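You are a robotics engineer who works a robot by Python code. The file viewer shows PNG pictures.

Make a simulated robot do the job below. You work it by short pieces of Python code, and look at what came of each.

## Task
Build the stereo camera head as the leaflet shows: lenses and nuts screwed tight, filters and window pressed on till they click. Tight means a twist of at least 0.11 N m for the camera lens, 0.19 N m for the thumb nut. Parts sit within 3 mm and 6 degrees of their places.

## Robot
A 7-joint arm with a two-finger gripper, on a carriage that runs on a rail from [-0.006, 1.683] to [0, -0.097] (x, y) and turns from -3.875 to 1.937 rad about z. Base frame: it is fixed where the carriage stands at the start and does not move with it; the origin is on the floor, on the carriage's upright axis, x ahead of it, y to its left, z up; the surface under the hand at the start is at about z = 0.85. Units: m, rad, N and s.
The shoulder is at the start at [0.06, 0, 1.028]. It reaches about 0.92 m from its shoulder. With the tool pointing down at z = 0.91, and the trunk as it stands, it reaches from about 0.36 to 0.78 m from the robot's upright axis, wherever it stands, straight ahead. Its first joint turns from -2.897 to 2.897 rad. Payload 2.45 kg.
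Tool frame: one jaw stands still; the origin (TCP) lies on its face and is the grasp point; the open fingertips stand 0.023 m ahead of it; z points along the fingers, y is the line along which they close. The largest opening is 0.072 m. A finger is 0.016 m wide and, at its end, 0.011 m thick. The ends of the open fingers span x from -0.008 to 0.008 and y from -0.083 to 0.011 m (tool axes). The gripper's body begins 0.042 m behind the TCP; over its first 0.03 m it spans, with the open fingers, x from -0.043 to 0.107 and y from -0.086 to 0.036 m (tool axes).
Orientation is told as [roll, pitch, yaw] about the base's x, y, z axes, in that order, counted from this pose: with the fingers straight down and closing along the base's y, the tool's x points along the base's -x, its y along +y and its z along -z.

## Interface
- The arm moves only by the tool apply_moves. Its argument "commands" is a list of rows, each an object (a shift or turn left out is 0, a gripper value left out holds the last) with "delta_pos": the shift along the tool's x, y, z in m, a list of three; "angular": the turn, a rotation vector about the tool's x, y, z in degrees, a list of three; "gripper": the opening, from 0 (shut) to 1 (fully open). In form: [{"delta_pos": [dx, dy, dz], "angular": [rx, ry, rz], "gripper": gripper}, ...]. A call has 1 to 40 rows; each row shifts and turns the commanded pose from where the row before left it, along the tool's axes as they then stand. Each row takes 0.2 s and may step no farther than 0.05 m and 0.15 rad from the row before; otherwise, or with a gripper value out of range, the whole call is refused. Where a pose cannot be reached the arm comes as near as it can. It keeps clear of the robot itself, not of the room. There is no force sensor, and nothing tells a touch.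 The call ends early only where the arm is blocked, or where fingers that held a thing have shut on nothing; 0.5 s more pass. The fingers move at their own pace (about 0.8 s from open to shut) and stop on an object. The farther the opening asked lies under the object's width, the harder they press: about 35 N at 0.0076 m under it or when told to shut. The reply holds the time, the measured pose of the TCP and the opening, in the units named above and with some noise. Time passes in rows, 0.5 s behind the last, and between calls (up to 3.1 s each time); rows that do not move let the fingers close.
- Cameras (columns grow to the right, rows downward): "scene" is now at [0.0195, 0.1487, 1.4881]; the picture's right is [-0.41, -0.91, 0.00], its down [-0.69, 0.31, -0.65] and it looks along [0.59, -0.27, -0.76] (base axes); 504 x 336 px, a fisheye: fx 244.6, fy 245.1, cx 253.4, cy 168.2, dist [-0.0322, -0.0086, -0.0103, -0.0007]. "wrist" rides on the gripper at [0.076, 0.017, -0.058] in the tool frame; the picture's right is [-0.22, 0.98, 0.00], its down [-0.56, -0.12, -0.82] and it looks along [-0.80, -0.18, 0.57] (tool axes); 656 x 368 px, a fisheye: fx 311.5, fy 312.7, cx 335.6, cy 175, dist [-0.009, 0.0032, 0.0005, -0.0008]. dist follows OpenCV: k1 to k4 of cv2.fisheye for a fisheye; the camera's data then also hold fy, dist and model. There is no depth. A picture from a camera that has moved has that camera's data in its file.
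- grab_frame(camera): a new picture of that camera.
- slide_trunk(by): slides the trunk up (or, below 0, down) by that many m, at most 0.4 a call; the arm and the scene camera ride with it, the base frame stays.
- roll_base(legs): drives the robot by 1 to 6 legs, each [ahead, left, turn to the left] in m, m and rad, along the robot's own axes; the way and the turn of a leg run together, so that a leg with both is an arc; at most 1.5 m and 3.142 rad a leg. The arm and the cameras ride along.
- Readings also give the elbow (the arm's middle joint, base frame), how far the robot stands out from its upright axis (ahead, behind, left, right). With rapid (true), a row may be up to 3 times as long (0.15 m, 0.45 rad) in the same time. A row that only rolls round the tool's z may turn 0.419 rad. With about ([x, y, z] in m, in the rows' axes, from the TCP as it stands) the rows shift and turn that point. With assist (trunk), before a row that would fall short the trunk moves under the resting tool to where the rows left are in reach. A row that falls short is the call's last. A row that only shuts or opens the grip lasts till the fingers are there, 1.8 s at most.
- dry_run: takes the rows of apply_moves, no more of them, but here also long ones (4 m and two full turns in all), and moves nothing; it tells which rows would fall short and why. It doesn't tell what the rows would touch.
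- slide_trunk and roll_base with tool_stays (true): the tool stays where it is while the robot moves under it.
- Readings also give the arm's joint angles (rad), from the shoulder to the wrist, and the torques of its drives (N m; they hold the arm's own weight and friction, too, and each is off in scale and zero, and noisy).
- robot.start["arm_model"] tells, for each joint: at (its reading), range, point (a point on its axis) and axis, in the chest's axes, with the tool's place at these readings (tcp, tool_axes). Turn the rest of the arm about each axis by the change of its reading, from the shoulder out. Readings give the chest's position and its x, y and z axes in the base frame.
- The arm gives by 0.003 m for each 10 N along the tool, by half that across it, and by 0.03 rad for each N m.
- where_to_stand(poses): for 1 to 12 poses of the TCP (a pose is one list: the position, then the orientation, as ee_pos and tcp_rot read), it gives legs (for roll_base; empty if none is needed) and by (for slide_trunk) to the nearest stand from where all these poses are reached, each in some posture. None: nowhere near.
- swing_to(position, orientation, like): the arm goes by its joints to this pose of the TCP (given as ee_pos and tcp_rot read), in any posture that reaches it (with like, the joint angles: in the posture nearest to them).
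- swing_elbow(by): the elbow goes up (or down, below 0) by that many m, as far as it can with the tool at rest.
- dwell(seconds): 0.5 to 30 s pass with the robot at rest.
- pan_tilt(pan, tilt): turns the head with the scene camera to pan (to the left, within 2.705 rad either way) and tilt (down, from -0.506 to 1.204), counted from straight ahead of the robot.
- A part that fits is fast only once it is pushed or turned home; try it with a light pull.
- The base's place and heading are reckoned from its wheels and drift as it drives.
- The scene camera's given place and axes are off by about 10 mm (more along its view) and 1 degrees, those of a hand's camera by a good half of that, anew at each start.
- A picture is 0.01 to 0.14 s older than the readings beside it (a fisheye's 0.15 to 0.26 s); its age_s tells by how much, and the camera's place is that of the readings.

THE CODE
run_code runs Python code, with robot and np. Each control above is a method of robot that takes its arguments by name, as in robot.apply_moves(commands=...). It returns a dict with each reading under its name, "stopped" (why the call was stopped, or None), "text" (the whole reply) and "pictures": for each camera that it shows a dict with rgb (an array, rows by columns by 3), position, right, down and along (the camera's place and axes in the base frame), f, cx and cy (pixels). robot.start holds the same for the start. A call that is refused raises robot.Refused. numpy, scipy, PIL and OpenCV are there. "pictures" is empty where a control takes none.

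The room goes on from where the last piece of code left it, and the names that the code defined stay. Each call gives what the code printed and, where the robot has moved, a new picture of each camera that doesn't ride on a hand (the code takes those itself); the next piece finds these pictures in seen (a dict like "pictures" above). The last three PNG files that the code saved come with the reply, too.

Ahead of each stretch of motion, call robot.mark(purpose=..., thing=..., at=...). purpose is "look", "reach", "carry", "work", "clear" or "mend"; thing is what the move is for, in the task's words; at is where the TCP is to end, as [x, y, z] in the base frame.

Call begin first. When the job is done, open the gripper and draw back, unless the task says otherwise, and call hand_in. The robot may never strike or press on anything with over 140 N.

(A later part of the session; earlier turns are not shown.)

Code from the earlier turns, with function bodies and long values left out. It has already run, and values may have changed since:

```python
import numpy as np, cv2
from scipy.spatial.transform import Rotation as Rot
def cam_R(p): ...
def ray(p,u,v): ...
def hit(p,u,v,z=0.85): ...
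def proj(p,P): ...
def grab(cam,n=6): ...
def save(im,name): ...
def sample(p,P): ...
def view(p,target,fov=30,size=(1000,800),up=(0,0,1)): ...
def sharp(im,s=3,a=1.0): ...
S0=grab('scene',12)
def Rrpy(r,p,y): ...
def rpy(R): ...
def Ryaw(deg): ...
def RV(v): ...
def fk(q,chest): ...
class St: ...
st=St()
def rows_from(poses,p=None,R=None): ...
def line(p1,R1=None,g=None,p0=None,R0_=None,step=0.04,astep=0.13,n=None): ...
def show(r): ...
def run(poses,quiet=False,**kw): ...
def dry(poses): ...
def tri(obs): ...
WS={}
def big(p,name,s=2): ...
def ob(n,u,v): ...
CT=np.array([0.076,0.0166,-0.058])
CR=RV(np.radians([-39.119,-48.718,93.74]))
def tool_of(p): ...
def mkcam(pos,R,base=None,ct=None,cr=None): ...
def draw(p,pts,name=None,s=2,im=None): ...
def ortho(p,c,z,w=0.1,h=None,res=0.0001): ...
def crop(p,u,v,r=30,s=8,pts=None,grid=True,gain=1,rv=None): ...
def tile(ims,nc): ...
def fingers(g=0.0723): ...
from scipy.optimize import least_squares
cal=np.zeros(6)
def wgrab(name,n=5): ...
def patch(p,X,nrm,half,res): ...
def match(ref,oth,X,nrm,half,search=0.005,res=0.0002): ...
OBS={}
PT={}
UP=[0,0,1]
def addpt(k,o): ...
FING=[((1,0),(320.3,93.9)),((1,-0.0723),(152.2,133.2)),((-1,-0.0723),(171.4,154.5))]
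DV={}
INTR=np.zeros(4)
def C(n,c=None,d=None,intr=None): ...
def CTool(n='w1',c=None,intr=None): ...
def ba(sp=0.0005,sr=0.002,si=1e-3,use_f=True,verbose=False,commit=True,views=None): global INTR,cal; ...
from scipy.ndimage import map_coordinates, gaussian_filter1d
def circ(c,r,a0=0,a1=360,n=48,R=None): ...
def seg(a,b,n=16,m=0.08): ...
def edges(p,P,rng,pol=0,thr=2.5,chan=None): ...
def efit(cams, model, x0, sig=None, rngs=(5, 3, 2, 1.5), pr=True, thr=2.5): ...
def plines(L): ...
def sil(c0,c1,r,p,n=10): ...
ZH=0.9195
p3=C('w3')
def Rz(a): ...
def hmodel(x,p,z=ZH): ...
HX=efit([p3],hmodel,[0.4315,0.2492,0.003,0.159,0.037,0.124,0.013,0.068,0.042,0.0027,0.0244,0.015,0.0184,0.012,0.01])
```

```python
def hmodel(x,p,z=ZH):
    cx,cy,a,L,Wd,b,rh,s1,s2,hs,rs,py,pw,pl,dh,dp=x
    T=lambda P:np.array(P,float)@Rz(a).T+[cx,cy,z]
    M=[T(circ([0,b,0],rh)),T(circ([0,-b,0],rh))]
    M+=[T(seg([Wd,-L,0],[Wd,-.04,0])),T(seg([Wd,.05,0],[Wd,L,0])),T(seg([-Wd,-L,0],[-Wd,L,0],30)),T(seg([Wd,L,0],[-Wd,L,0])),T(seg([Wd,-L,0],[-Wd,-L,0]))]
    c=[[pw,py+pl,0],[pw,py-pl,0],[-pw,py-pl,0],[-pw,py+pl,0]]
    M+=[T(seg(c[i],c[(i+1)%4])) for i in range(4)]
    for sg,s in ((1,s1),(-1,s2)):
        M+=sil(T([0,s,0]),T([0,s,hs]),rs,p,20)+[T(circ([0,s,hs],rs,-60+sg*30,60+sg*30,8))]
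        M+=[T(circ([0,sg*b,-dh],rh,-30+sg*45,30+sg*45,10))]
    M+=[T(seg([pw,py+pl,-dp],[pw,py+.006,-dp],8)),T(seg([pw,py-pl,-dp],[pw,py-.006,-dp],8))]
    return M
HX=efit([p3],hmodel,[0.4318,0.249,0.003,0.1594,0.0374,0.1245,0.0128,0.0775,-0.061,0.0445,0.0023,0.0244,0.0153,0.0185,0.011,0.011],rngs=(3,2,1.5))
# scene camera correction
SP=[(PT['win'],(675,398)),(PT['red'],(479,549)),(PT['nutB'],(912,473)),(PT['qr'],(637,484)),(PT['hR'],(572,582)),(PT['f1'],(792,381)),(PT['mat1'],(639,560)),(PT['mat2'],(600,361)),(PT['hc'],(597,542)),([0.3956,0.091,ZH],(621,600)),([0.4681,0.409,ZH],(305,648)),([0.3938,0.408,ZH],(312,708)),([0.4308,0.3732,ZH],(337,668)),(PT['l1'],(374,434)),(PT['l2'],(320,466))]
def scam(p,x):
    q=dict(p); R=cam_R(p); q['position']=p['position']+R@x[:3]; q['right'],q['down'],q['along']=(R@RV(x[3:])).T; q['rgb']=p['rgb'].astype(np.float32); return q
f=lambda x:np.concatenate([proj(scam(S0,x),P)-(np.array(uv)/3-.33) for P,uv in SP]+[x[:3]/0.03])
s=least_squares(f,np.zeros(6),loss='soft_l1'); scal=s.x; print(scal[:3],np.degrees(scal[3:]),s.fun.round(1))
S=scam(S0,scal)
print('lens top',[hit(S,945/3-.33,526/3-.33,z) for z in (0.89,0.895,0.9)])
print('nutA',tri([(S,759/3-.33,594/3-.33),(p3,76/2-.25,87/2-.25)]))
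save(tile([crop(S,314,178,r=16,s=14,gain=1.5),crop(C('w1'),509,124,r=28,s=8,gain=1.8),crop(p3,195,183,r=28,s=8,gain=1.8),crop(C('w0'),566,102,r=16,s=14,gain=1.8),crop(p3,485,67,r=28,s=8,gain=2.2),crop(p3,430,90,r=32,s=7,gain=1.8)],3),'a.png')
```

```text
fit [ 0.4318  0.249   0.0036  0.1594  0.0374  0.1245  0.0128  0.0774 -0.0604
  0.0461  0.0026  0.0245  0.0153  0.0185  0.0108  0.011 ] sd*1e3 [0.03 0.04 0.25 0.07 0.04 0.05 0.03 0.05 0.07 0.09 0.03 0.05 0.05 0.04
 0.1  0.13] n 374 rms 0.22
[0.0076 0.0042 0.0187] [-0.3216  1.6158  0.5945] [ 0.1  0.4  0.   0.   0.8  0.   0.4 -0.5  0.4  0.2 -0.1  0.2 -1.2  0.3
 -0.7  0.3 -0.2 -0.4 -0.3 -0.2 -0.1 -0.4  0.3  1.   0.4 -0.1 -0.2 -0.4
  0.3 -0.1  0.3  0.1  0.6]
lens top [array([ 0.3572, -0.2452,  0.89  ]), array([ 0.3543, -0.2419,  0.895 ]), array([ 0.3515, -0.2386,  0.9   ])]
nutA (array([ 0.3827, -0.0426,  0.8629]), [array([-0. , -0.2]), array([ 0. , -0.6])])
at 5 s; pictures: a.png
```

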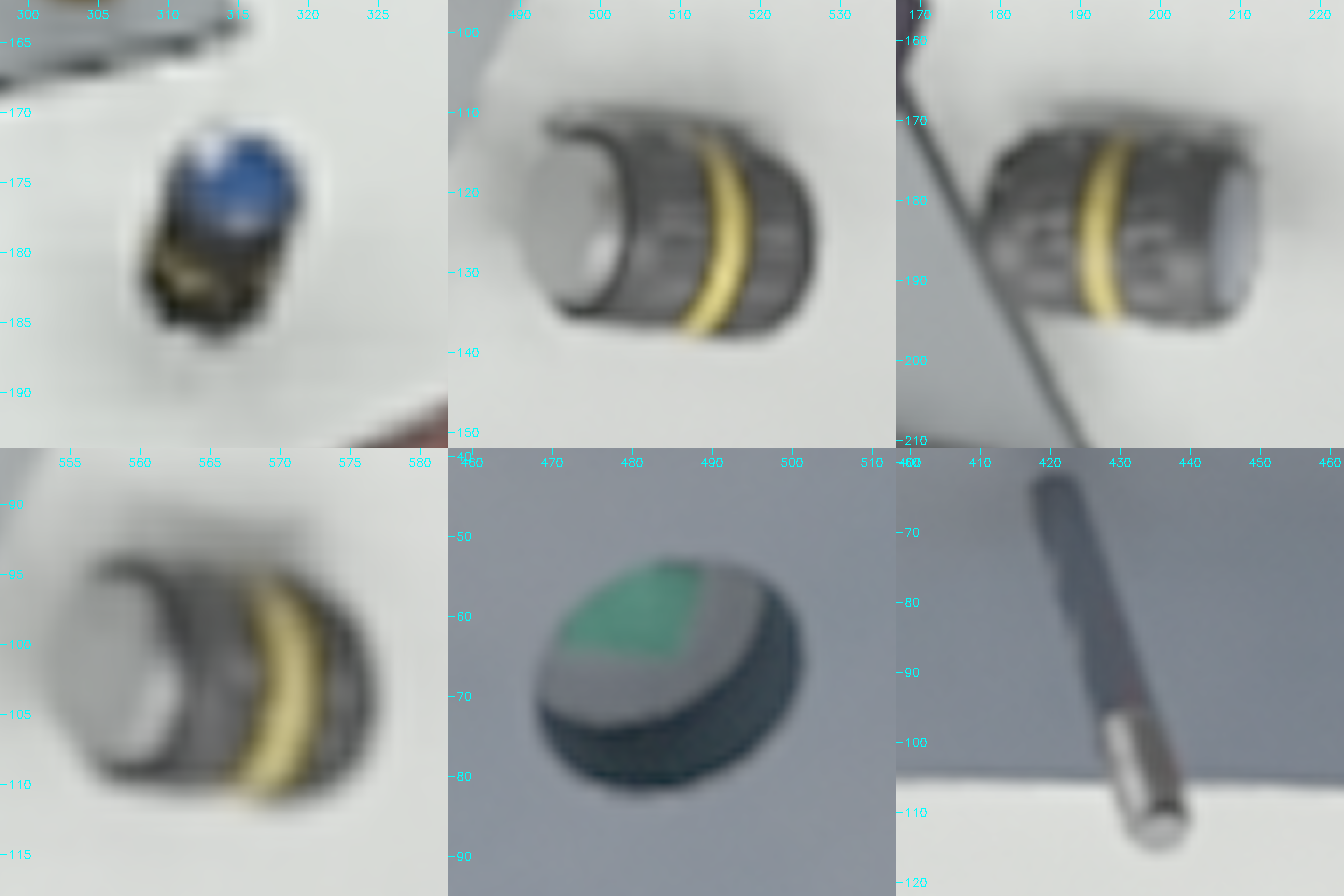

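```python
def path(wps,Rf=None,g=None,step=0.045,astep=0.14,rad=0.04,end=0.35,start=0.6,rs=(0,1),p0=None,Ra=None,gs=0.0):
    # rounded polyline; Rf: end rotation or function u->R; rs: part of the way over which the hand turns
    P=[np.array(st.p if p0 is None else p0,float)]+[np.array(w,float) for w in wps]; Ra=st.R if Ra is None else Ra
    if Rf is None: Rf=Ra
    if not callable(Rf):
        w=Rot.from_matrix(Ra.T@Rf).as_rotvec(); fR=lambda u:Ra@RV(w*u)
    else:
        e=Rot.from_matrix(Ra@Rf(0).T).as_rotvec(); fR=lambda u:RV(e*(1-u))@Rf(u)
    Q=[P[0]]
    for i in range(1,len(P)-1):
        a=P[i-1]-P[i]; b=P[i+1]-P[i]; la,lb=np.linalg.norm(a),np.linalg.norm(b)
        A=P[i]+a/la*min(rad,la*0.5); B=P[i]+b/lb*min(rad,lb*0.5)
        for t in np.linspace(0,1,12): Q.append((1-t)**2*A+2*t*(1-t)*P[i]+t*t*B)
    Q.append(P[-1]); Q=np.array(Q); s=np.r_[0,np.cumsum(np.linalg.norm(np.diff(Q,axis=0),axis=1)+1e-9)]; s/=s[-1]
    pos=lambda u:np.array([np.interp(u,s,Q[:,k]) for k in range(3)])
    ru=lambda u:float(np.clip((u-rs[0])/(rs[1]-rs[0]),0,1))
    U=np.linspace(0,1,301); PP=[pos(u) for u in U]; RR=[fR(ru(u)) for u in U]
    c=np.r_[0,np.cumsum([max(np.linalg.norm(PP[i+1]-PP[i])/step,np.linalg.norm(Rot.from_matrix(RR[i].T@RR[i+1]).as_rotvec())/astep,1e-9) for i in range(300)])]
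    n=1
    while True:
        w=np.array([min(1,start+0.4*i,end+0.33*(n-1-i)) for i in range(n)])
        if w.sum()>=c[-1]: break
        n+=1
    us=np.interp(np.cumsum(w)/w.sum()*c[-1],c,U); out=[]
    if not callable(Rf): w=Rot.from_matrix(Ra.T@Rf).as_rotvec()
    for u in us: out.append((pos(u),fR(ru(u)),g if u>=gs else None))
    return out
def est(n):
    p=WS[n]; pos=0.6*p['T'][0]+0.4*p['tcp']; w=Rot.from_matrix(p['R']@p['T'][1].T).as_rotvec()
    return pos,RV(0.4*w)@p['T'][1]
def look(n,file='a.png',N=5):
    wgrab(n,N); p=WS[n]; e=est(n); DV[n]=np.r_[e[0]-p['T'][0],Rot.from_matrix(e[1]@p['T'][1].T).as_rotvec()]
    f=fk(p['q'],np.array(p['chest'])); d=lambda a:(str(((a[0]-p['cmd'][0])*1000).round(1)),str(np.degrees(Rot.from_matrix(a[1]@p['cmd'][1].T).as_rotvec()).round(2)))
    print(n,'cam',*d(p['T']),'read',*d((p['tcp'],p['R'])),'fk',*d(f))
    if file: big(p,file)
    return C(n)
def TP(n):
    d=DV.get(n,np.zeros(6)); return WS[n]['T'][0]+d[:3],RV(d[3:])@WS[n]['T'][1]
L1=np.array([0.356,-0.244,0.89]); R=Ryaw(70)
tgt=np.r_[L1[:2],0.95]-R@[-0.03,-0.024,0]
P=path([[0.36,-0.05,1.02],tgt],R,g=0.052,rad=0.1); print(len(P),tgt); dry(P)
robot.mark(purpose='reach',thing='camera lens (standing)',at=[0.339,-0.238,0.89])
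run(P); p=look('w4')
```

```text
14 [ 0.3232 -0.264   0.95  ]
every row is in reach
t 8.7 pos [ 0.3233 -0.2653  0.9516] rot [ 0.1 -0.4 69.9] g 0.0521 err mm [ 0.1 -1.3  1.6] deg [ 0.42 -0.03 -0.1 ] stop None
   q [1.136, 0.387, 0.419, 2.253, -0.454, 0.644, -1.883] tau [0.67, -15.35, 0.55, -5.53, -0.15, -0.21, -0.02] chest [-0.0008, 0.0004, 1.0266]
w4 cam [ 1.8 -0.8  2.4] [ 0.44 -0.02 -0.07] read [ 0.1 -1.3  1.6] [ 0.42 -0.03 -0.1 ] fk [ 0.4 -0.9  0.9] [ 0.31  0.04 -0.06]
at 9 s; pictures: scene, a.png
```

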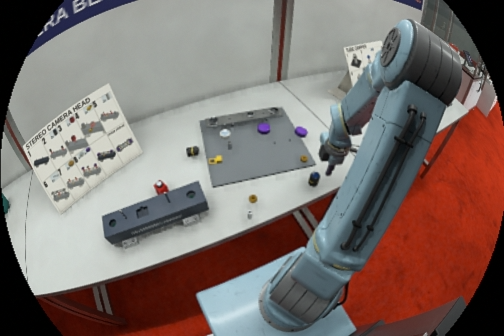

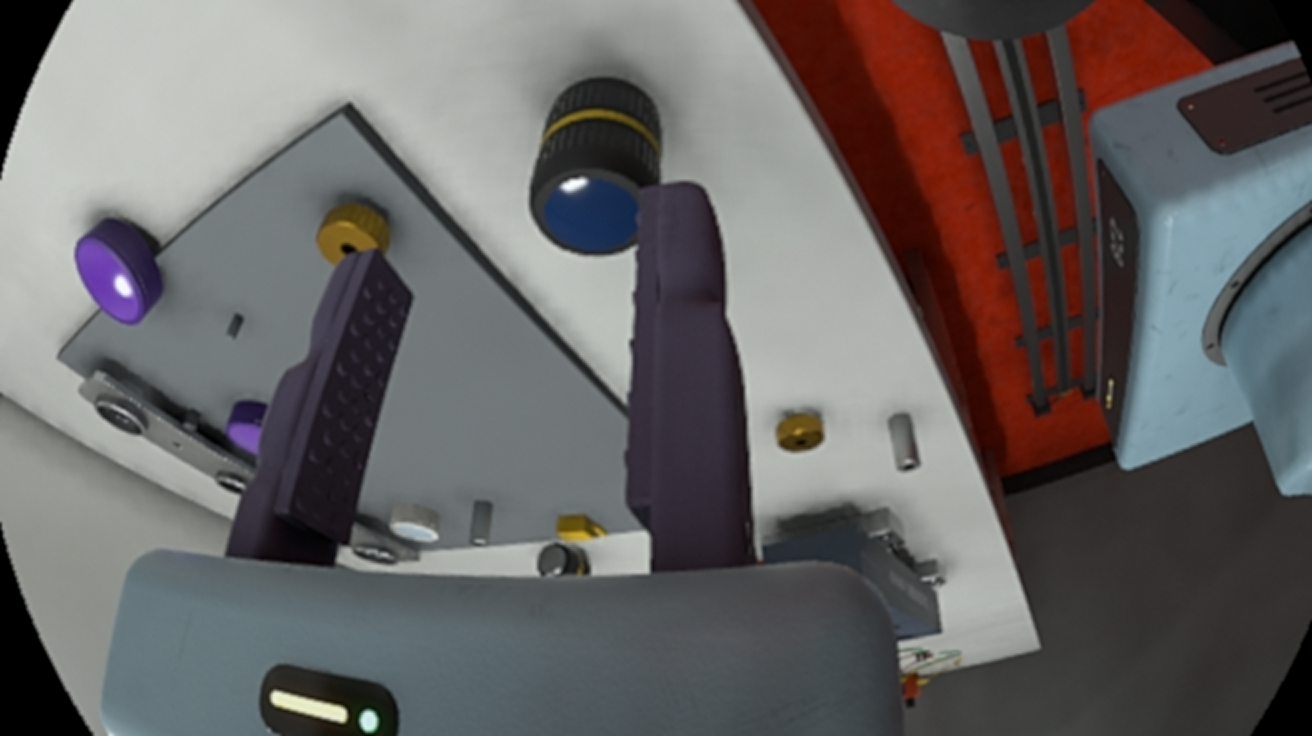

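```python
cs=[('w4',415,528,'win'),('w4',479,541,'sp'),('w4',799,438,None),('w4',347,249,'nutB'),('w4',177,442,'ph2'),('w4',57,357,None),('w1',455,375,None),('w3',76,87,None),('w4',235,325,None),('w1',452,180,None),('w4',908,465,None),('w4',940,632,None)]
save(tile([crop(C(n),u/2,v/2,r=14,s=11,gain=1.3,pts=[PT[k]] if k else None) for n,u,v,k in cs],4),'a.png')
save(tile([crop(p,300,83,r=50,s=7,gain=2),crop(p,62,135,r=35,s=10,gain=1.5)],2),'b.png')
save(tile([crop(p,189,125,r=14,s=12,gain=1.5),crop(p,206,148,r=14,s=12,gain=1.5)],2),'c.png')
```

```text
at 9 s; pictures: a.png, b.png, c.png
```

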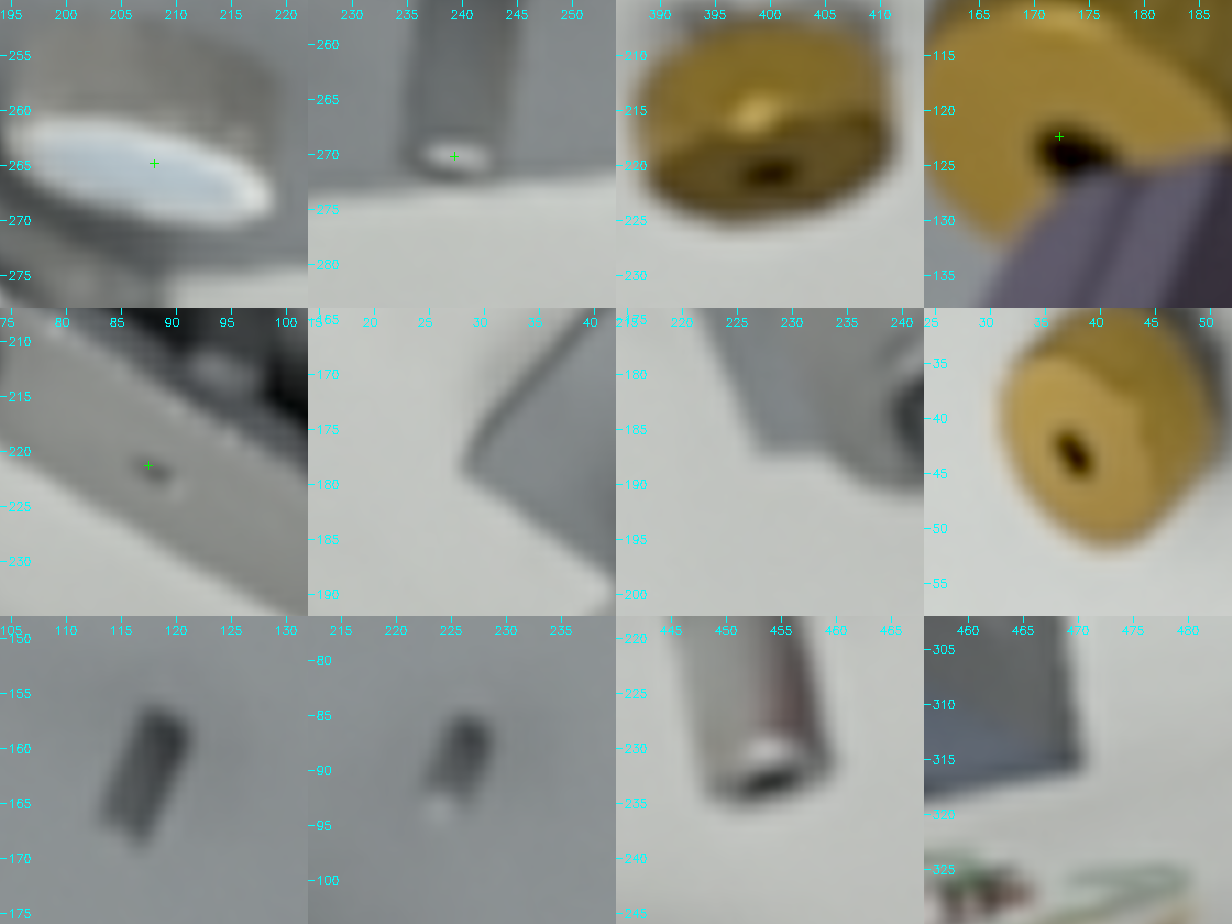

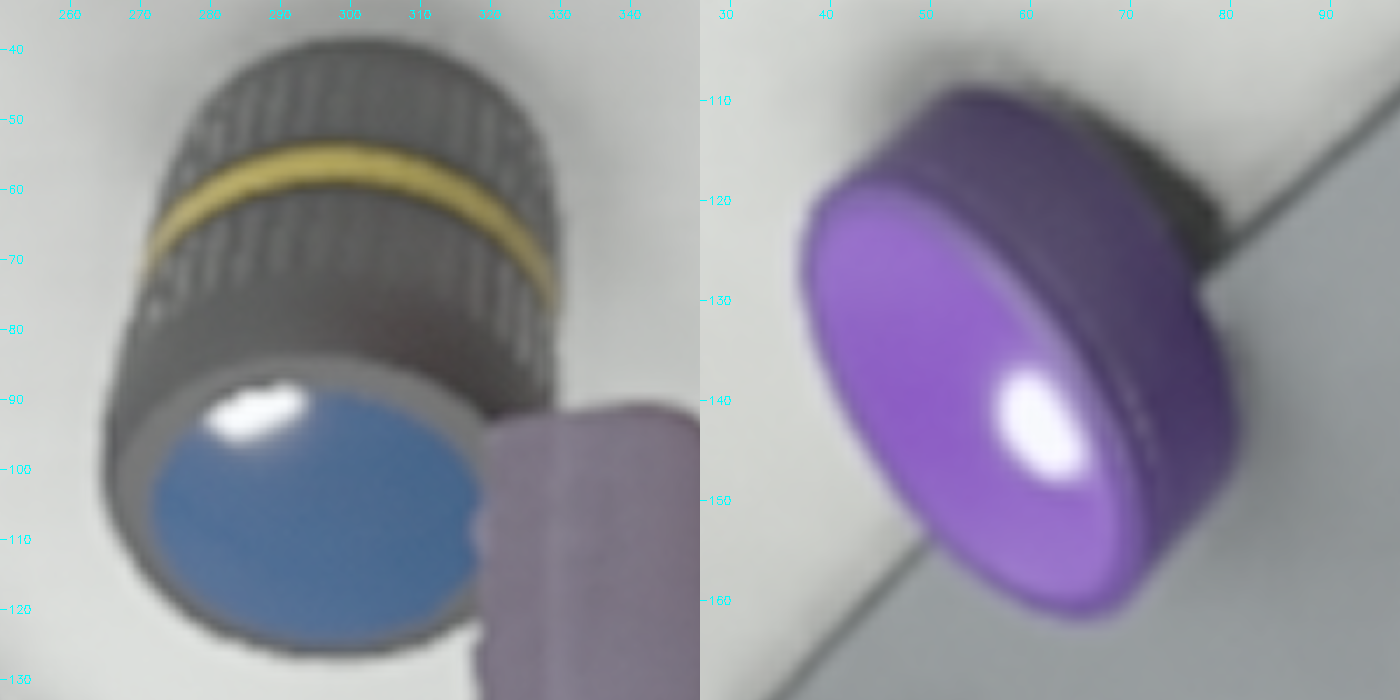

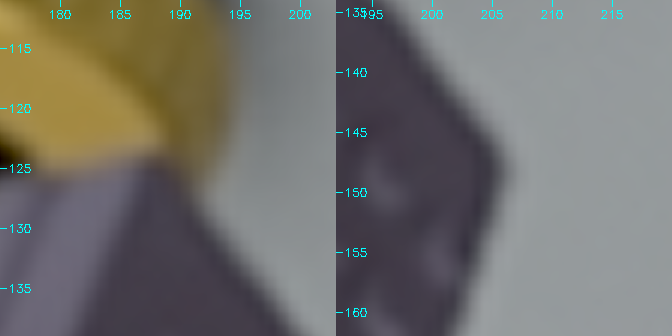

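```python
for n in WS:
    if 'Traw' not in WS[n]: WS[n]['Traw']=WS[n]['T']; WS[n]['T']=est(n); DV[n]=np.zeros(6)
def look(n,file='a.png',N=5):
    wgrab(n,N); p=WS[n]; p['Traw']=p['T']; p['T']=est(n); DV[n]=np.zeros(6)
    f=fk(p['q'],np.array(p['chest'])); d=lambda a:(str(((a[0]-p['cmd'][0])*1000).round(1)),str(np.degrees(Rot.from_matrix(a[1]@p['cmd'][1].T).as_rotvec()).round(2)))
    print(n,'cam',*d(p['Traw']),'read',*d((p['tcp'],p['R'])),'fk',*d(f))
    if file: big(p,file)
    return C(n)
addpt('win',dict(w4=(206.3,265.6))); addpt('sp',dict(w4=(239.4,270.3))); addpt('nutA',dict(w4=(399.9,220.7),w3=(37.7,43.4)))
addpt('nutB',dict(w4=(173.9,124.1))); addpt('ph2',dict(w4=(87.9,221.7))); addpt('mat4',dict(w4=(27.8,178.7),w1=(227,187.3))); addpt('hc4',dict(w4=(471,316),w3=(542.3,28.8)))
FING+=[((1,-0.0521),(187.7,122.9)),((-1,-0.0521),(206.9,147.2))]
ba(0.0006,0.0015,verbose=True)
```

```text
cal mm [-4.4252  3.8891  0.9462] deg [0.0459 0.1973 0.1666] sd [0.7082 0.4806 0.8046] [0.0955 0.1428 0.0939] fing [0.0075 0.023  0.0007] intr [ 0. -0.  0. -0.] cost 32.2
pix rms 0.19813706738361295
   w0 [-0.09  0.26 -0.47] [ 0.01 -0.   -0.02]
   w1 [ 0.4  -0.06  0.59] [-0.02  0.    0.05]
   w2 [-0.34 -1.04 -0.47] [-0.04  0.05 -0.16]
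   w3 [-0.25  0.83  0.36] [ 0.03 -0.08  0.08]
   w4 [ 0.29  0.01 -0.01] [-0.02  0.05  0.03]
win [ 0.6743 -0.0689  0.8741] {'w2': [-0.1, 0.3], 'w1': [-0.1, 0.1], 'w0': [-0.1, 0.1], 'w4': [1.9, -0.4]}
red [0.5239 0.2056 0.9016] {'w2': [-0.0, -0.0], 'w1': [0.1, -0.1], 'w0': [-0.1, -0.1], 'w3': [0.1, 0.2]}
nutB [ 0.4475 -0.2703  0.8707] {'w1': [-0.0, -0.0], 'w0': [0.3, -0.1], 'w4': [-0.1, -0.1]}
qr [0.5733 0.0162 0.8625] {'w2': [0.0, -0.1], 'w1': [-0.0, 0.1]}
sp [ 0.6066 -0.0608  0.8877] {'w2': [0.0, -0.0], 'w1': [0.0, 0.1], 'w0': [-0.3, -0.0], 'w4': [0.1, 0.1]}
ph1 [ 0.7452 -0.1168  0.8751] {'w2': [0.1, -0.1], 'w1': [-0.3, 0.0], 'w0': [0.3, 0.1]}
ph2 [ 0.7252 -0.2542  0.8745] {'w1': [0.0, -0.0], 'w0': [0.0, -0.0], 'w4': [-0.1, 0.0]}
hR [0.4302 0.1257 0.92  ] {'w3': [0.0, 0.1], 'w0': [0.0, -0.3]}
f1 [ 0.6446 -0.2147  0.8726] {'w1': [0.1, 0.1], 'w2': [-0.1, -0.1], 'w0': [-0.1, -0.2], 'w3': [0.1, 0.2]}
l1 [0.7512 0.3031 0.9127] {'w2': [-0.0, 0.0], 'w1': [0.1, -0.0], 'w0': [-0.1, 0.0]}
l2 [0.7239 0.3777 0.9162] {'w2': [-0.1, 0.0], 'w3': [0.0, 0.0], 'w1': [0.2, -0.0]}
l3 [0.6898 0.4522 0.9074] {'w3': [0.0, 0.0], 'w2': [-0.0, -0.0]}
l4 [0.6626 0.5269 0.9087] {'w3': [-0.0, -0.0], 'w2': [0.0, 0.0]}
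l5 [0.7113 0.4941 0.9688] {'w3': [0.0, 0.0], 'w2': [-0.0, -0.0]}
l6 [0.7533 0.4765 1.0282] {'w3': [-0.0, -0.0], 'w2': [0.0, 0.0]}
l7 [0.7633 0.5377 1.0821] {'w3': [-0.0, -0.0], 'w2': [0.0, 0.0]}
l8 [0.83   0.368  1.0809] {'w2': [0.0, 0.0], 'w1': [-0.0, -0.1]}
l9 [0.8093 0.3257 1.0205] {'w2': [-0.0, 0.0], 'w1': [-0.1, -0.1], 'w0': [0.1, 0.1]}
mat1 [0.4783 0.0541 0.8538] {'w0': [-0.1, 0.1], 'w1': [0.1, -0.1]}
mat2 [ 0.8106 -0.0065  0.8582] {'w2': [-0.0, -0.1], 'w3': [0.1, 0.1]}
hc [0.4682 0.0903 0.9197] {'w1': [-0.0, 0.2], 'w0': [0.0, 0.1], 'w3': [-0.1, -0.3]}
nutA [ 0.3819 -0.0424  0.8639] {'w4': [-0.2, 0.1], 'w3': [-0.1, -0.2]}
mat4 [ 0.7504 -0.3618  0.8571] {'w4': [-0.1, 0.0], 'w1': [0.1, -0.1]}
hc4 [0.3911 0.4053 0.9241] {'w4': [-0.1, 0.1], 'w3': [0.0, -0.0]}
at 9 s; pictures: none, as the robot has not moved
```

```python
del OBS['hc4']; del OBS['win']['w4']; ba(0.0006,0.0015,verbose=None)
def gmask(n):
    g=WS[n]['g']; m=np.zeros((368,656),np.uint8)
    cv2.fillPoly(m,[np.array([[320,93],[345,89],[355,97],[363,150],[374,200],[380,290],[312,290],[312,240]])],1)
    cv2.fillPoly(m,[np.array([[50,368],[62,280],[85,273],[250,287],[415,280],[445,300],[453,368]])],1)
    Q=[[x,y,z] for x in(-.0078,.0078) for y,z in [(-g-0.0007,.023),(-g-.010,.023),(-g-0.002,-.045),(-g-.021,-.045)]]
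    cv2.fillConvexPoly(m,cv2.convexHull(proj(CTool(),Q).round().astype(np.int32)),1)
    WS[n]['mask']=cv2.dilate(m,np.ones((7,7),np.uint8))>0
for n in WS: gmask(n)
_look=look
def look(n,file='a.png',N=5):
    _look(n,file,N); gmask(n); return C(n)
def frame(a):
    a=np.array(a,float); a/=np.linalg.norm(a); x=np.cross([0,1,0] if abs(a[1])<0.7 else [0,0,1],a); x/=np.linalg.norm(x); return np.array([x,np.cross(a,x),a]).T
def arc(c,a,r,p,near=True,half=75,n=20):
    Fm=frame(a); v=Fm.T@(p['position']-c); az=np.degrees(np.arctan2(v[1],v[0]))+(0 if near else 180)
    return circ(c,r,az-half,az+half,n,Fm)
def lens_lines(b,a,d,p,stub=True):
    r,rs,h0,y0,y1,h,rg=d; a=np.array(a,float); b=np.array(b,float)
    top=(p['position']-(b+a*h))@a>0
    M=sil(b+a*h0,b+a*h,r,p)+[(arc(b+a*y0,a,r,p,half=60),dict(chan=[.5,.5,-1],pol=0)),(arc(b+a*y1,a,r,p,half=60),dict(chan=[.5,.5,-1]))]
    if top: M+=[arc(b+a*h0,a,r,p),arc(b+a*h,a,r,p,False,90),(circ(b+a*h,rg,n=40,R=frame(a)),dict(chan=[-1,0,1]))]
    else: M+=[arc(b+a*h,a,r,p),arc(b+a*h0,a,rs,p)]
    return M
def lm(x,p):
    zt=x[0]; d=x[6:13]
    if p['position'][1]<-0.2 and p['position'][2]<1.05 or p['f']<260: return lens_lines([x[1],x[2],zt],UP,d,p)
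    return lens_lines([x[3],x[4],zt+d[0]],[np.cos(x[5]),np.sin(x[5]),0],d,p)
print(hit(C('w4'),297,107,0.895),hit(C('w1'),496,124,0.867),hit(C('w3'),209,184.5,0.867),hit(C('w0'),557,101.5,0.867))
```

```text
cal mm [-4.1822  4.0495  0.8171] deg [0.0805 0.1712 0.1482] sd [0.7116 0.482  0.8073] [0.0971 0.1493 0.0942] fing [0.0076 0.023  0.0008] intr [ 0. -0.  0. -0.] cost 17.8
pix rms 0.09755546364626733
[ 0.3531 -0.2479  0.895 ] [0.6407 0.046  0.867 ] [0.6472 0.0859 0.867 ] [0.6391 0.044  0.867 ]
at 9 s; pictures: none, as the robot has not moved
```

```python
cams=[C(n) for n in ['w4','w1','w3','w0']]
LX=efit(cams,lm,[0.8505,0.3531,-0.2479,0.640,0.044,1.41,0.017,0.012,0.008,0.021,0.025,0.044,0.014],sig=[0.0007,.01,.01,.01,.01,.2,.003,.003,.005,.01,.01,.01,.003])
ims=[]
for p,r,s in zip(cams,[50,25,25,25],[5,10,10,10]):
    L=plines(lm(LX,p)); c=proj(p,np.vstack(L)).mean(0); ims.append(crop(p,*c,r=r,s=s,pts=L,gain=1.8))
save(tile(ims,2),'a.png')
```

```text
fit [ 0.8511  0.352  -0.25    0.6385  0.0397  1.393   0.0164  0.0127  0.0084
  0.0247  0.0306  0.0469  0.0118] sd*1e3 [0.13 0.22 0.24 0.14 0.33 4.59 0.06 0.18 0.41 0.36 0.36 0.3  0.05] n 427 rms 0.31
at 9 s; pictures: a.png
```

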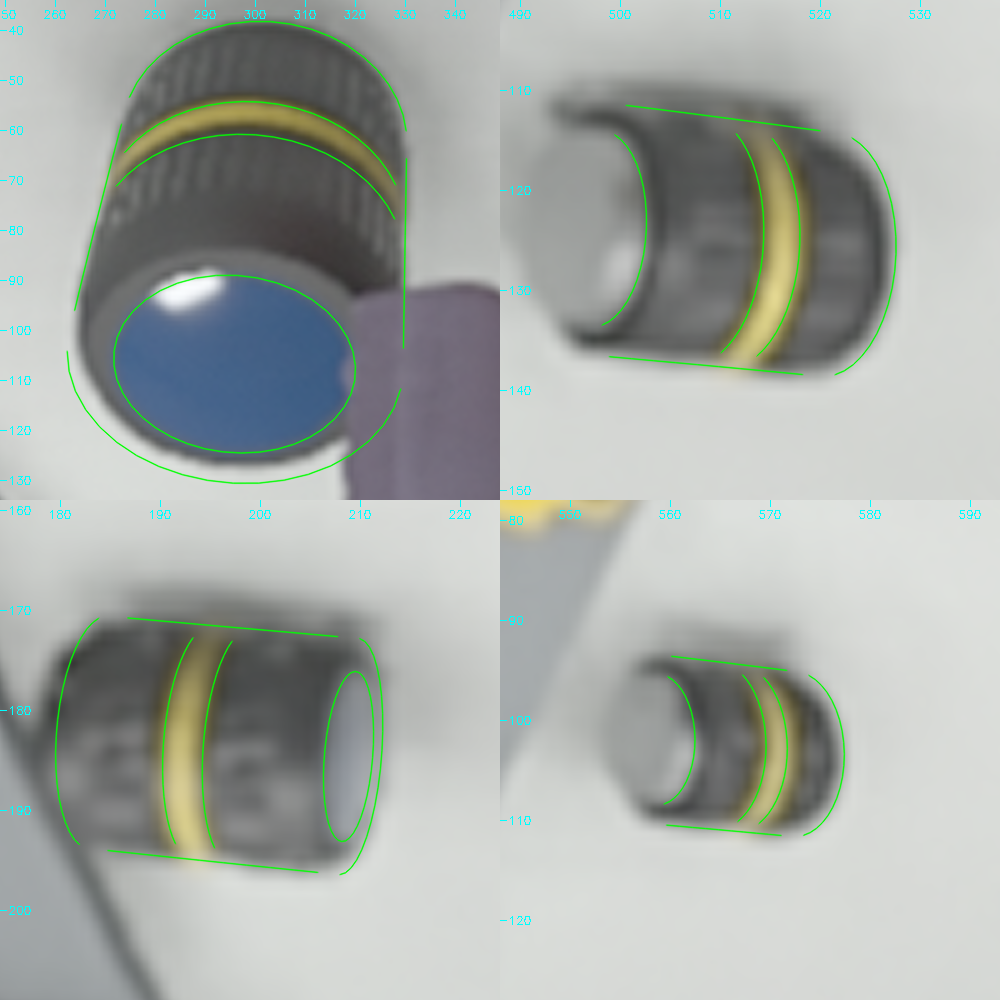

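```python
st.p=st.p+[0.0002,-0.0003,0.0016]
L1=np.array([0.3525,-0.249,0.894]); R=Ryaw(70)
tgt=L1-R@[0,-0.020,0]
run(path([tgt+[0,0,0.04],tgt],R,step=0.03,rad=0.015)); p=look('w5')
def lens_lines(b,a,d,p):
    r,rs,h0,y0,y1,h,rg,rt,ry=d; a=np.array(a,float); a/=np.linalg.norm(a); b=np.array(b,float)
    top=(p['position']-(b+a*h))@a>0
    M=sil(b+a*h0,b+a*(h-0.004),r,p)+[(arc(b+a*y0,a,ry,p,half=65),dict(chan=[.5,.5,-1],pol=0)),(arc(b+a*y1,a,ry,p,half=65),dict(chan=[.5,.5,-1]))]
    if top: M+=[arc(b+a*h0,a,r,p),arc(b+a*h,a,rt,p,False,50),arc(b+a*h,a,rt,p,True,60),(circ(b+a*h,rg,n=40,R=frame(a)),dict(chan=[-1,0,1]))]
    else: M+=[arc(b+a*h0,a,rs,p)]
    return M
lm2=lambda x,p:lens_lines(x[:3],UP,x[3:],p)
cams=[C('w4'),C('w5')]
X=efit(cams,lm2,[0.3525,-0.249,0.851,0.016,0.012,0.008,0.0245,0.030,0.046,0.0118,0.0145,0.0164],sig=[.01,.01,.0001]+[.002]*9,rngs=(7,5,3,2,1.5))
ims=[]
for p,r,s in zip(cams,[50,70],[14,10]):
    L=plines(lm2(X,p)); c=proj(p,np.vstack(L)).mean(0); ims.append(crop(p,*c,r=r,s=s//2,pts=L,gain=1.8,rv=int(r*1.4)))
save(tile(ims,2),'b.png')
```

```text
t 10.0 pos [ 0.3325 -0.2424  0.8949] rot [ 0.1 -0.4 69.9] g 0.0521 err mm [-1.2 -0.2  0.9] deg [ 0.42 -0.03 -0.1 ] stop None
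   q [0.983, 0.503, 0.309, 2.323, -0.515, 0.428, -1.653] tau [0.38, -16.77, 0.6, -4.36, -0.02, -0.18, 0.0] chest [-0.0007, 0.0002, 1.0266]
w5 cam [-1.6 -0.2 -0.4] [ 0.3  -0.03 -0.17] read [-1.2 -0.2  0.9] [ 0.42 -0.03 -0.1 ] fk [-2.5  0.  -1.2] [ 0.39  0.14 -0.26]
fit [ 0.3524 -0.2495  0.851   0.0164  0.012   0.0075  0.0238  0.0278  0.0461
  0.0119  0.0146  0.0164] sd*1e3 [0.14 0.14 0.1  0.06 2.   0.33 0.4  0.38 0.22 0.05 0.05 0.16] n 159 rms 0.26
at 10 s; pictures: scene, a.png, b.png
```

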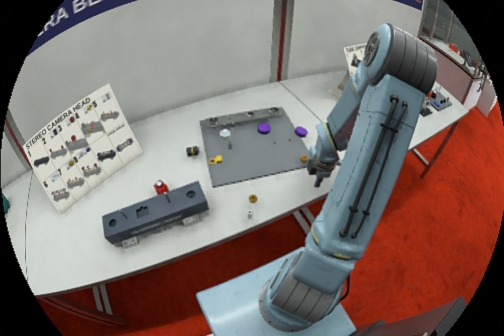

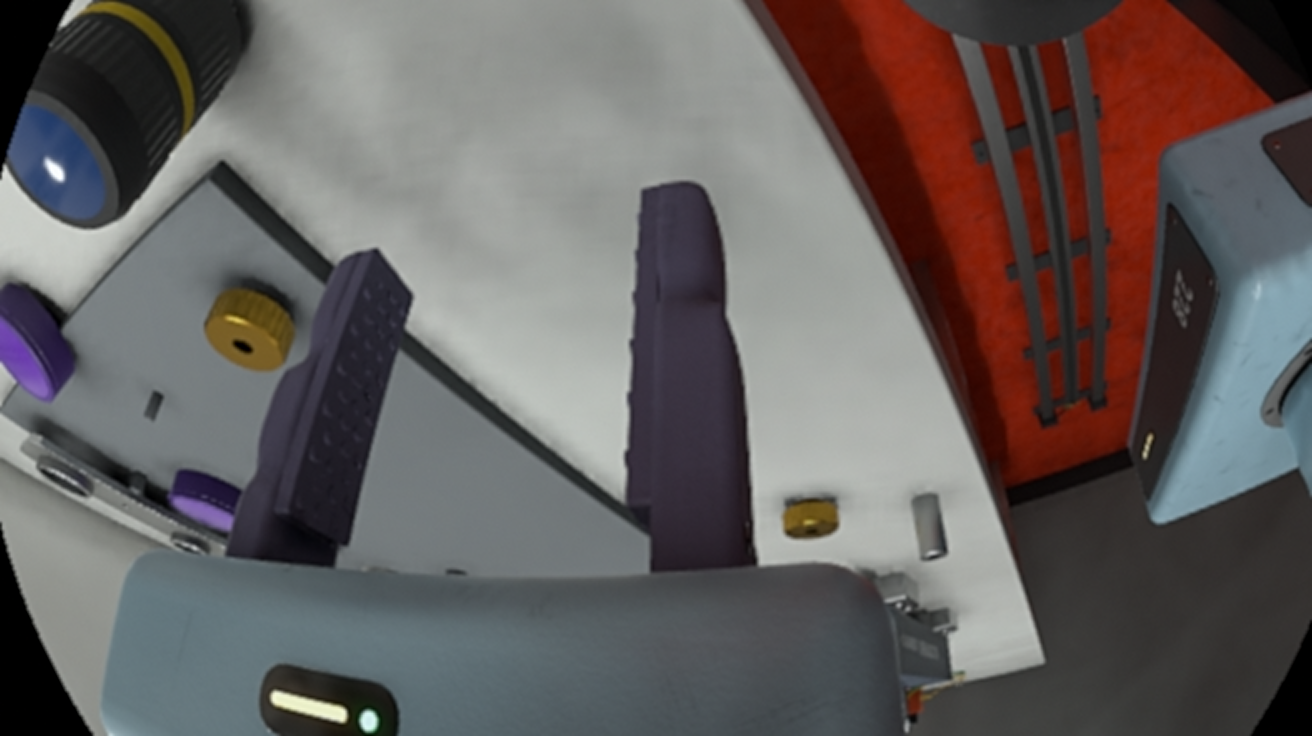

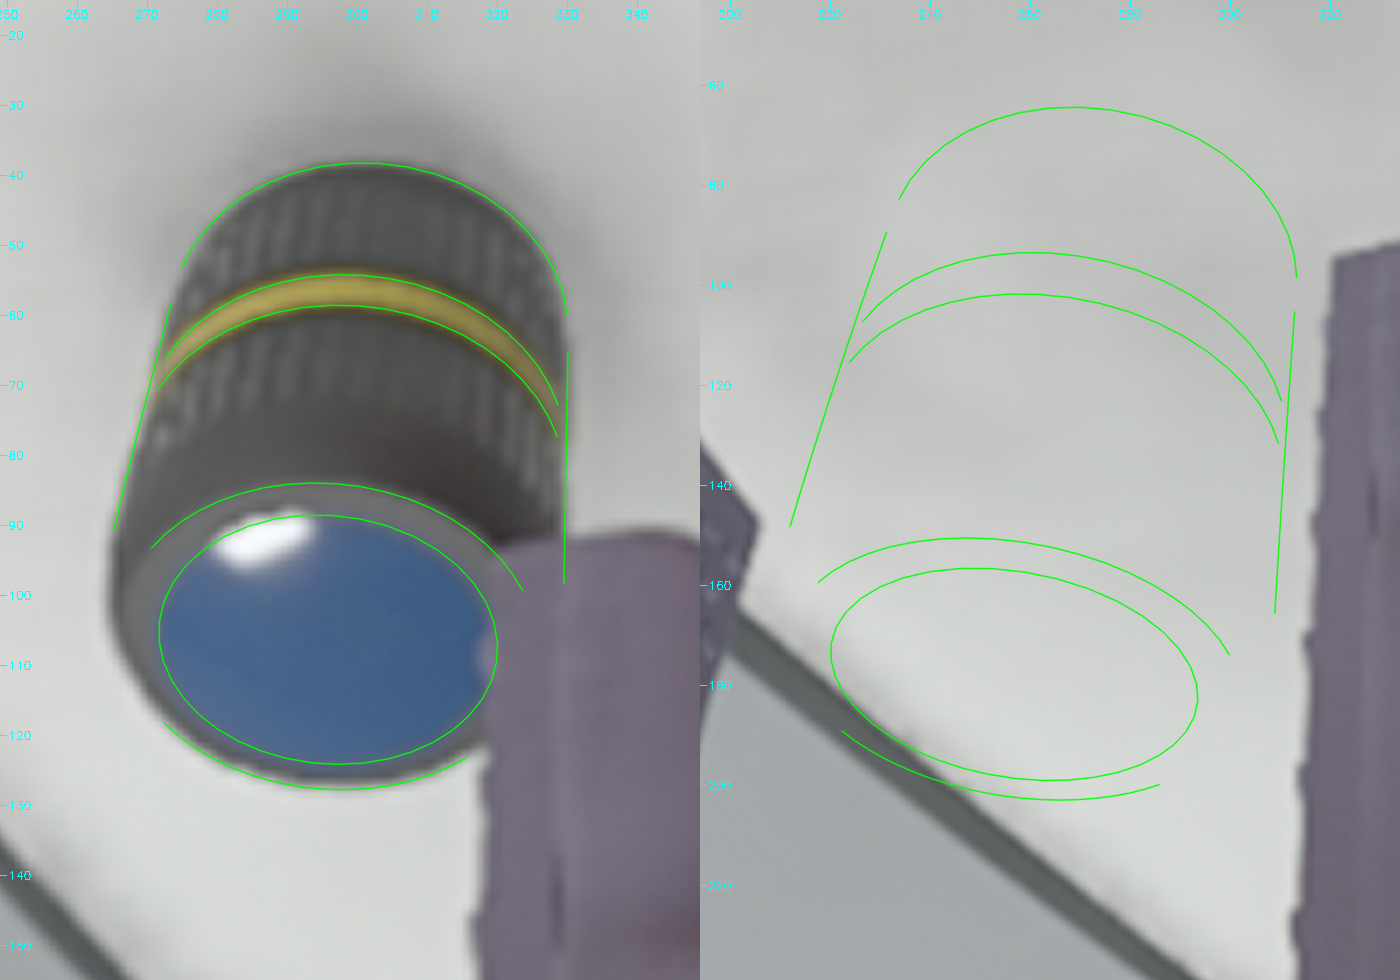

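```python
p=look('w5b',None)
print(np.abs(WS['w5b']['rgb']-WS['w5']['rgb']).max())
c=hit(p,26,81,0.897); print(c)
LD=X[3:].copy()
lm3=lambda x,p:lens_lines(x[:3],UP,LD,p)
Y=efit([p],lm3,[c[0],c[1],0.851],sig=[.01,.01,.01],rngs=(7,5,3,2,1.5))
S1=scam(grab('scene',6),scal)
save(tile([crop(p,70,60,r=70,s=5,pts=plines(lm3(Y,p)),gain=1.8),crop(S1,325,175,r=35,s=10,pts=[circ(Y+[0,0,.046],.015)],gain=1.5)],2),'a.png')
tp,tR=TP('w5b'); print('lens in tool',tR.T@(Y-tp))
```

```text
w5b cam [-1.6 -0.2 -0.4] [ 0.3  -0.03 -0.17] read [-1.2 -0.2  0.9] [ 0.42 -0.03 -0.1 ] fk [-2.5  0.  -1.2] [ 0.39  0.14 -0.26]
4.800003
[ 0.3798 -0.3274  0.897 ]
fit [ 0.3849 -0.3285  0.8483] sd*1e3 [0.11 0.03 0.07] n 126 rms 0.38
lens in tool [ 0.063  -0.0791  0.0453]
at 10 s; pictures: a.png
```

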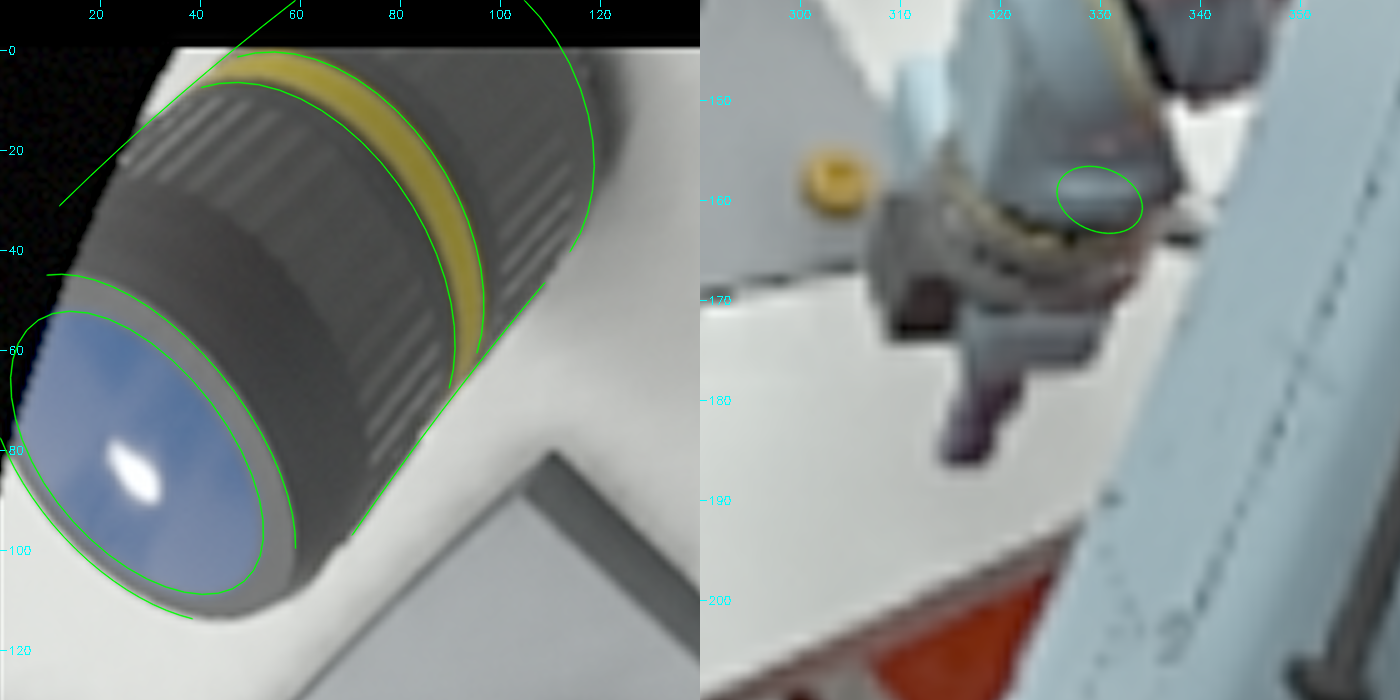

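```python
L1=np.array([0.383,-0.328,0.894]); R=Ryaw(70)
tgt=L1-R@[0,-0.022,0]
robot.mark(purpose='reach',thing='camera lens (standing)',at=list(tgt))
run(path([st.p+[0.01,-0.005,0.04],tgt+[0,0,0.036]],R,step=0.04,rad=0.025)); p=look('w6')
Y=efit([p],lm3,[0.383,-0.328,0.851],sig=[.01,.01,.01],rngs=(7,5,3,2,1.5))
def ov(p,L,name='b.png',r=70,s=6,gain=1.8):
    L=plines(L); c=proj(p,np.vstack(L)); c=(c.max(0)+c.min(0))/2; im=crop(p,*c,r=r,s=s,pts=L,gain=gain)
    if name: save(im,name)
    return im
ov(p,lm3(Y,p))
tp,tR=TP('w6'); print('lens in tool',tR.T@(Y-tp))
```

```text
t 11.5 pos [ 0.3616 -0.3204  0.9289] rot [ 0.1 -0.4 69.9] g 0.0521 err mm [-0.7  0.1 -1.1] deg [ 0.42 -0.03 -0.1 ] stop None
   q [1.107, 0.546, 0.379, 2.053, -0.518, 0.703, -1.901] tau [-0.41, -18.8, 1.59, -6.1, -0.08, -0.11, 0.09] chest [-0.0008, 0.0003, 1.0266]
w6 cam [ 0.2  0.2 -1.5] [ 0.4   0.07 -0.02] read [-0.7  0.1 -1.1] [ 0.42 -0.03 -0.1 ] fk [-0.4  0.5 -3.2] [ 0.34 -0.   -0.01]
fit [ 0.392  -0.3218  0.8367] sd*1e3 [0.25 0.15 0.35] n 34 rms 0.45
lens in tool [-0.0082 -0.0288  0.0919]
at 11 s; pictures: scene, a.png, b.png
```

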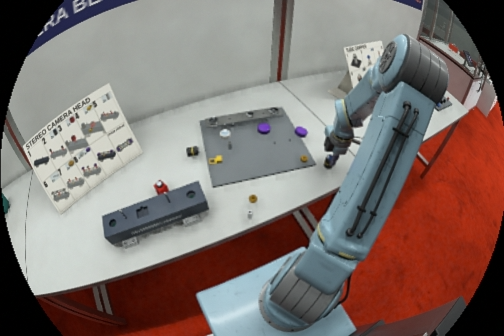

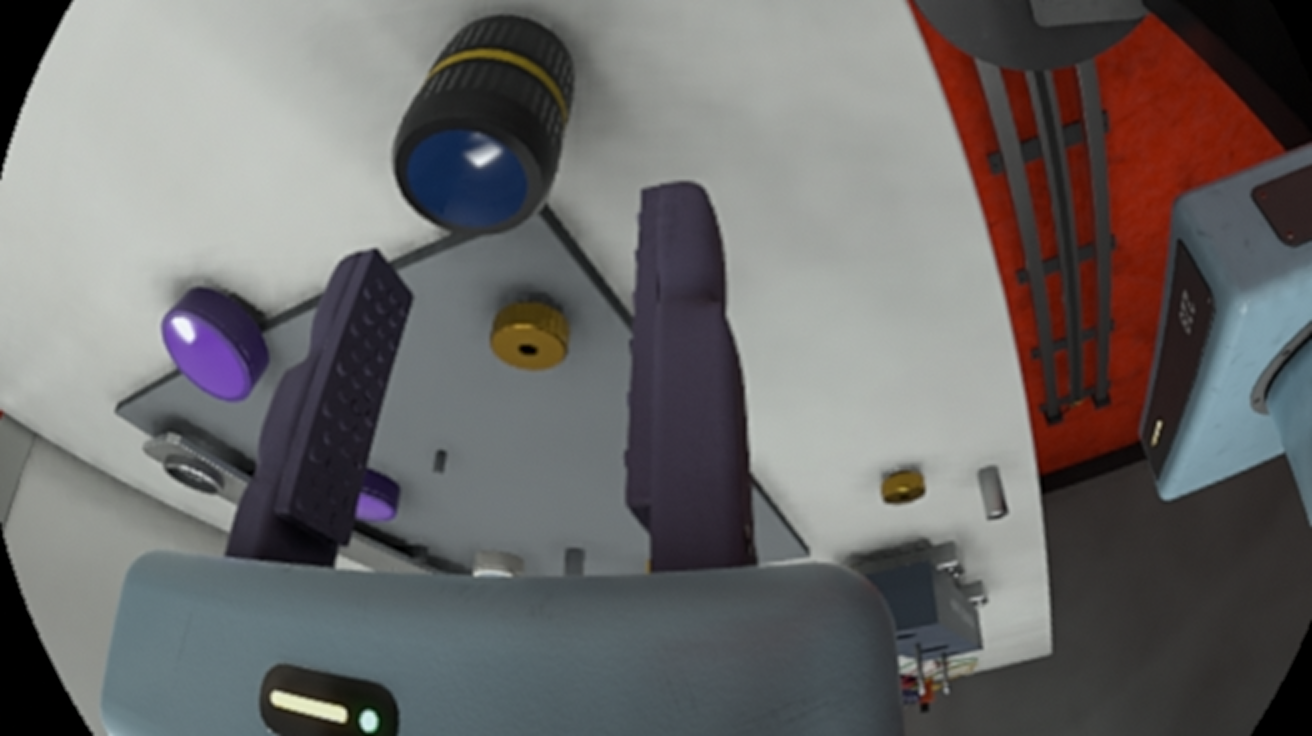

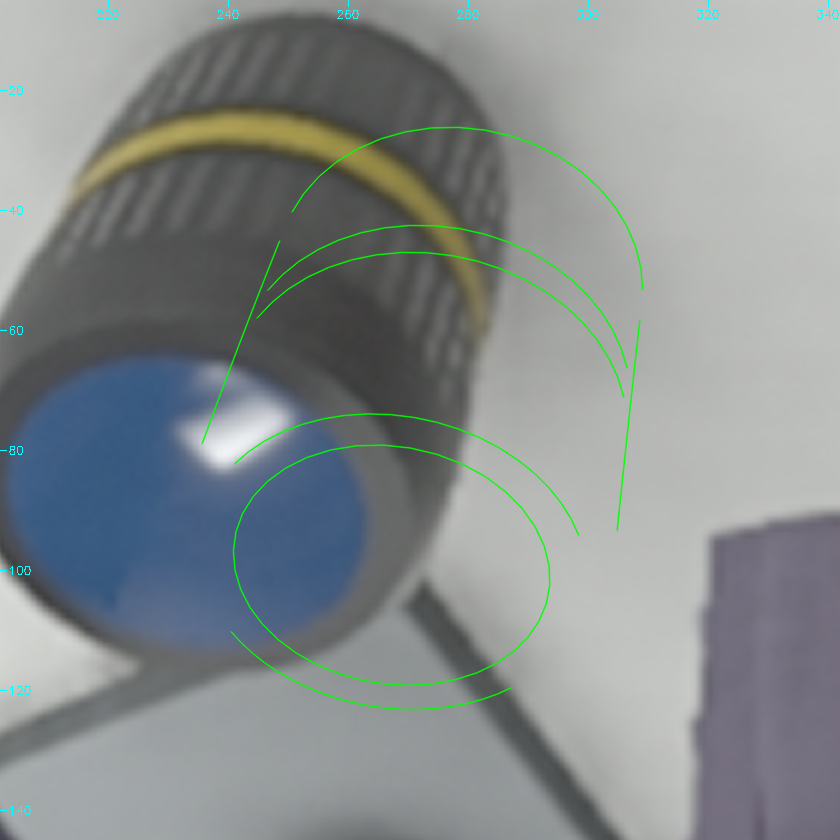

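```python
c=hit(p,233,89,0.897); print(c)
Y=efit([p],lm3,[c[0],c[1],0.851],sig=[.01,.01,.01],rngs=(7,5,3,2,1.5))
def wait(s=0.5):
    r=robot.dwell(seconds=s); st.last=r; show(r); return r
wait(); p=look('w7',None)
Y=efit([p],lm3,Y,sig=[.01,.01,.01],rngs=(7,5,3,2,1.5)); ov(p,lm3(Y,p))
a=WS['w6']['rgb'].mean(-1);b=WS['w7']['rgb'].mean(-1); print(np.abs(a-b).max())
tp,tR=TP('w7'); print('lens in tool',tR.T@(Y-tp))
```

```text
[ 0.3885 -0.342   0.897 ]
fit [ 0.3891 -0.3416  0.8507] sd*1e3 [0.06 0.03 0.08] n 156 rms 0.27
t 12.0 pos [ 0.3617 -0.3205  0.9292] rot [ 0.1 -0.4 69.9] g 0.0521 err mm [-0.6 -0.  -0.8] deg [ 0.42 -0.03 -0.1 ] stop None
   q [1.107, 0.546, 0.379, 2.053, -0.518, 0.703, -1.901] tau [-0.12, -18.7, 1.09, -5.7, 0.02, -0.13, 0.1] chest [-0.0008, 0.0002, 1.0266]
w7 cam [ 0.4  0.1 -1.2] [ 0.35  0.05 -0.  ] read [-0.6 -0.  -0.8] [ 0.42 -0.03 -0.1 ] fk [-0.4  0.4 -3.2] [ 0.34 -0.   -0.01]
fit [ 0.3892 -0.3409  0.8513] sd*1e3 [0.05 0.03 0.08] n 157 rms 0.27
90.73332
lens in tool [ 0.0105 -0.0325  0.0775]
at 12 s; pictures: scene, b.png
```

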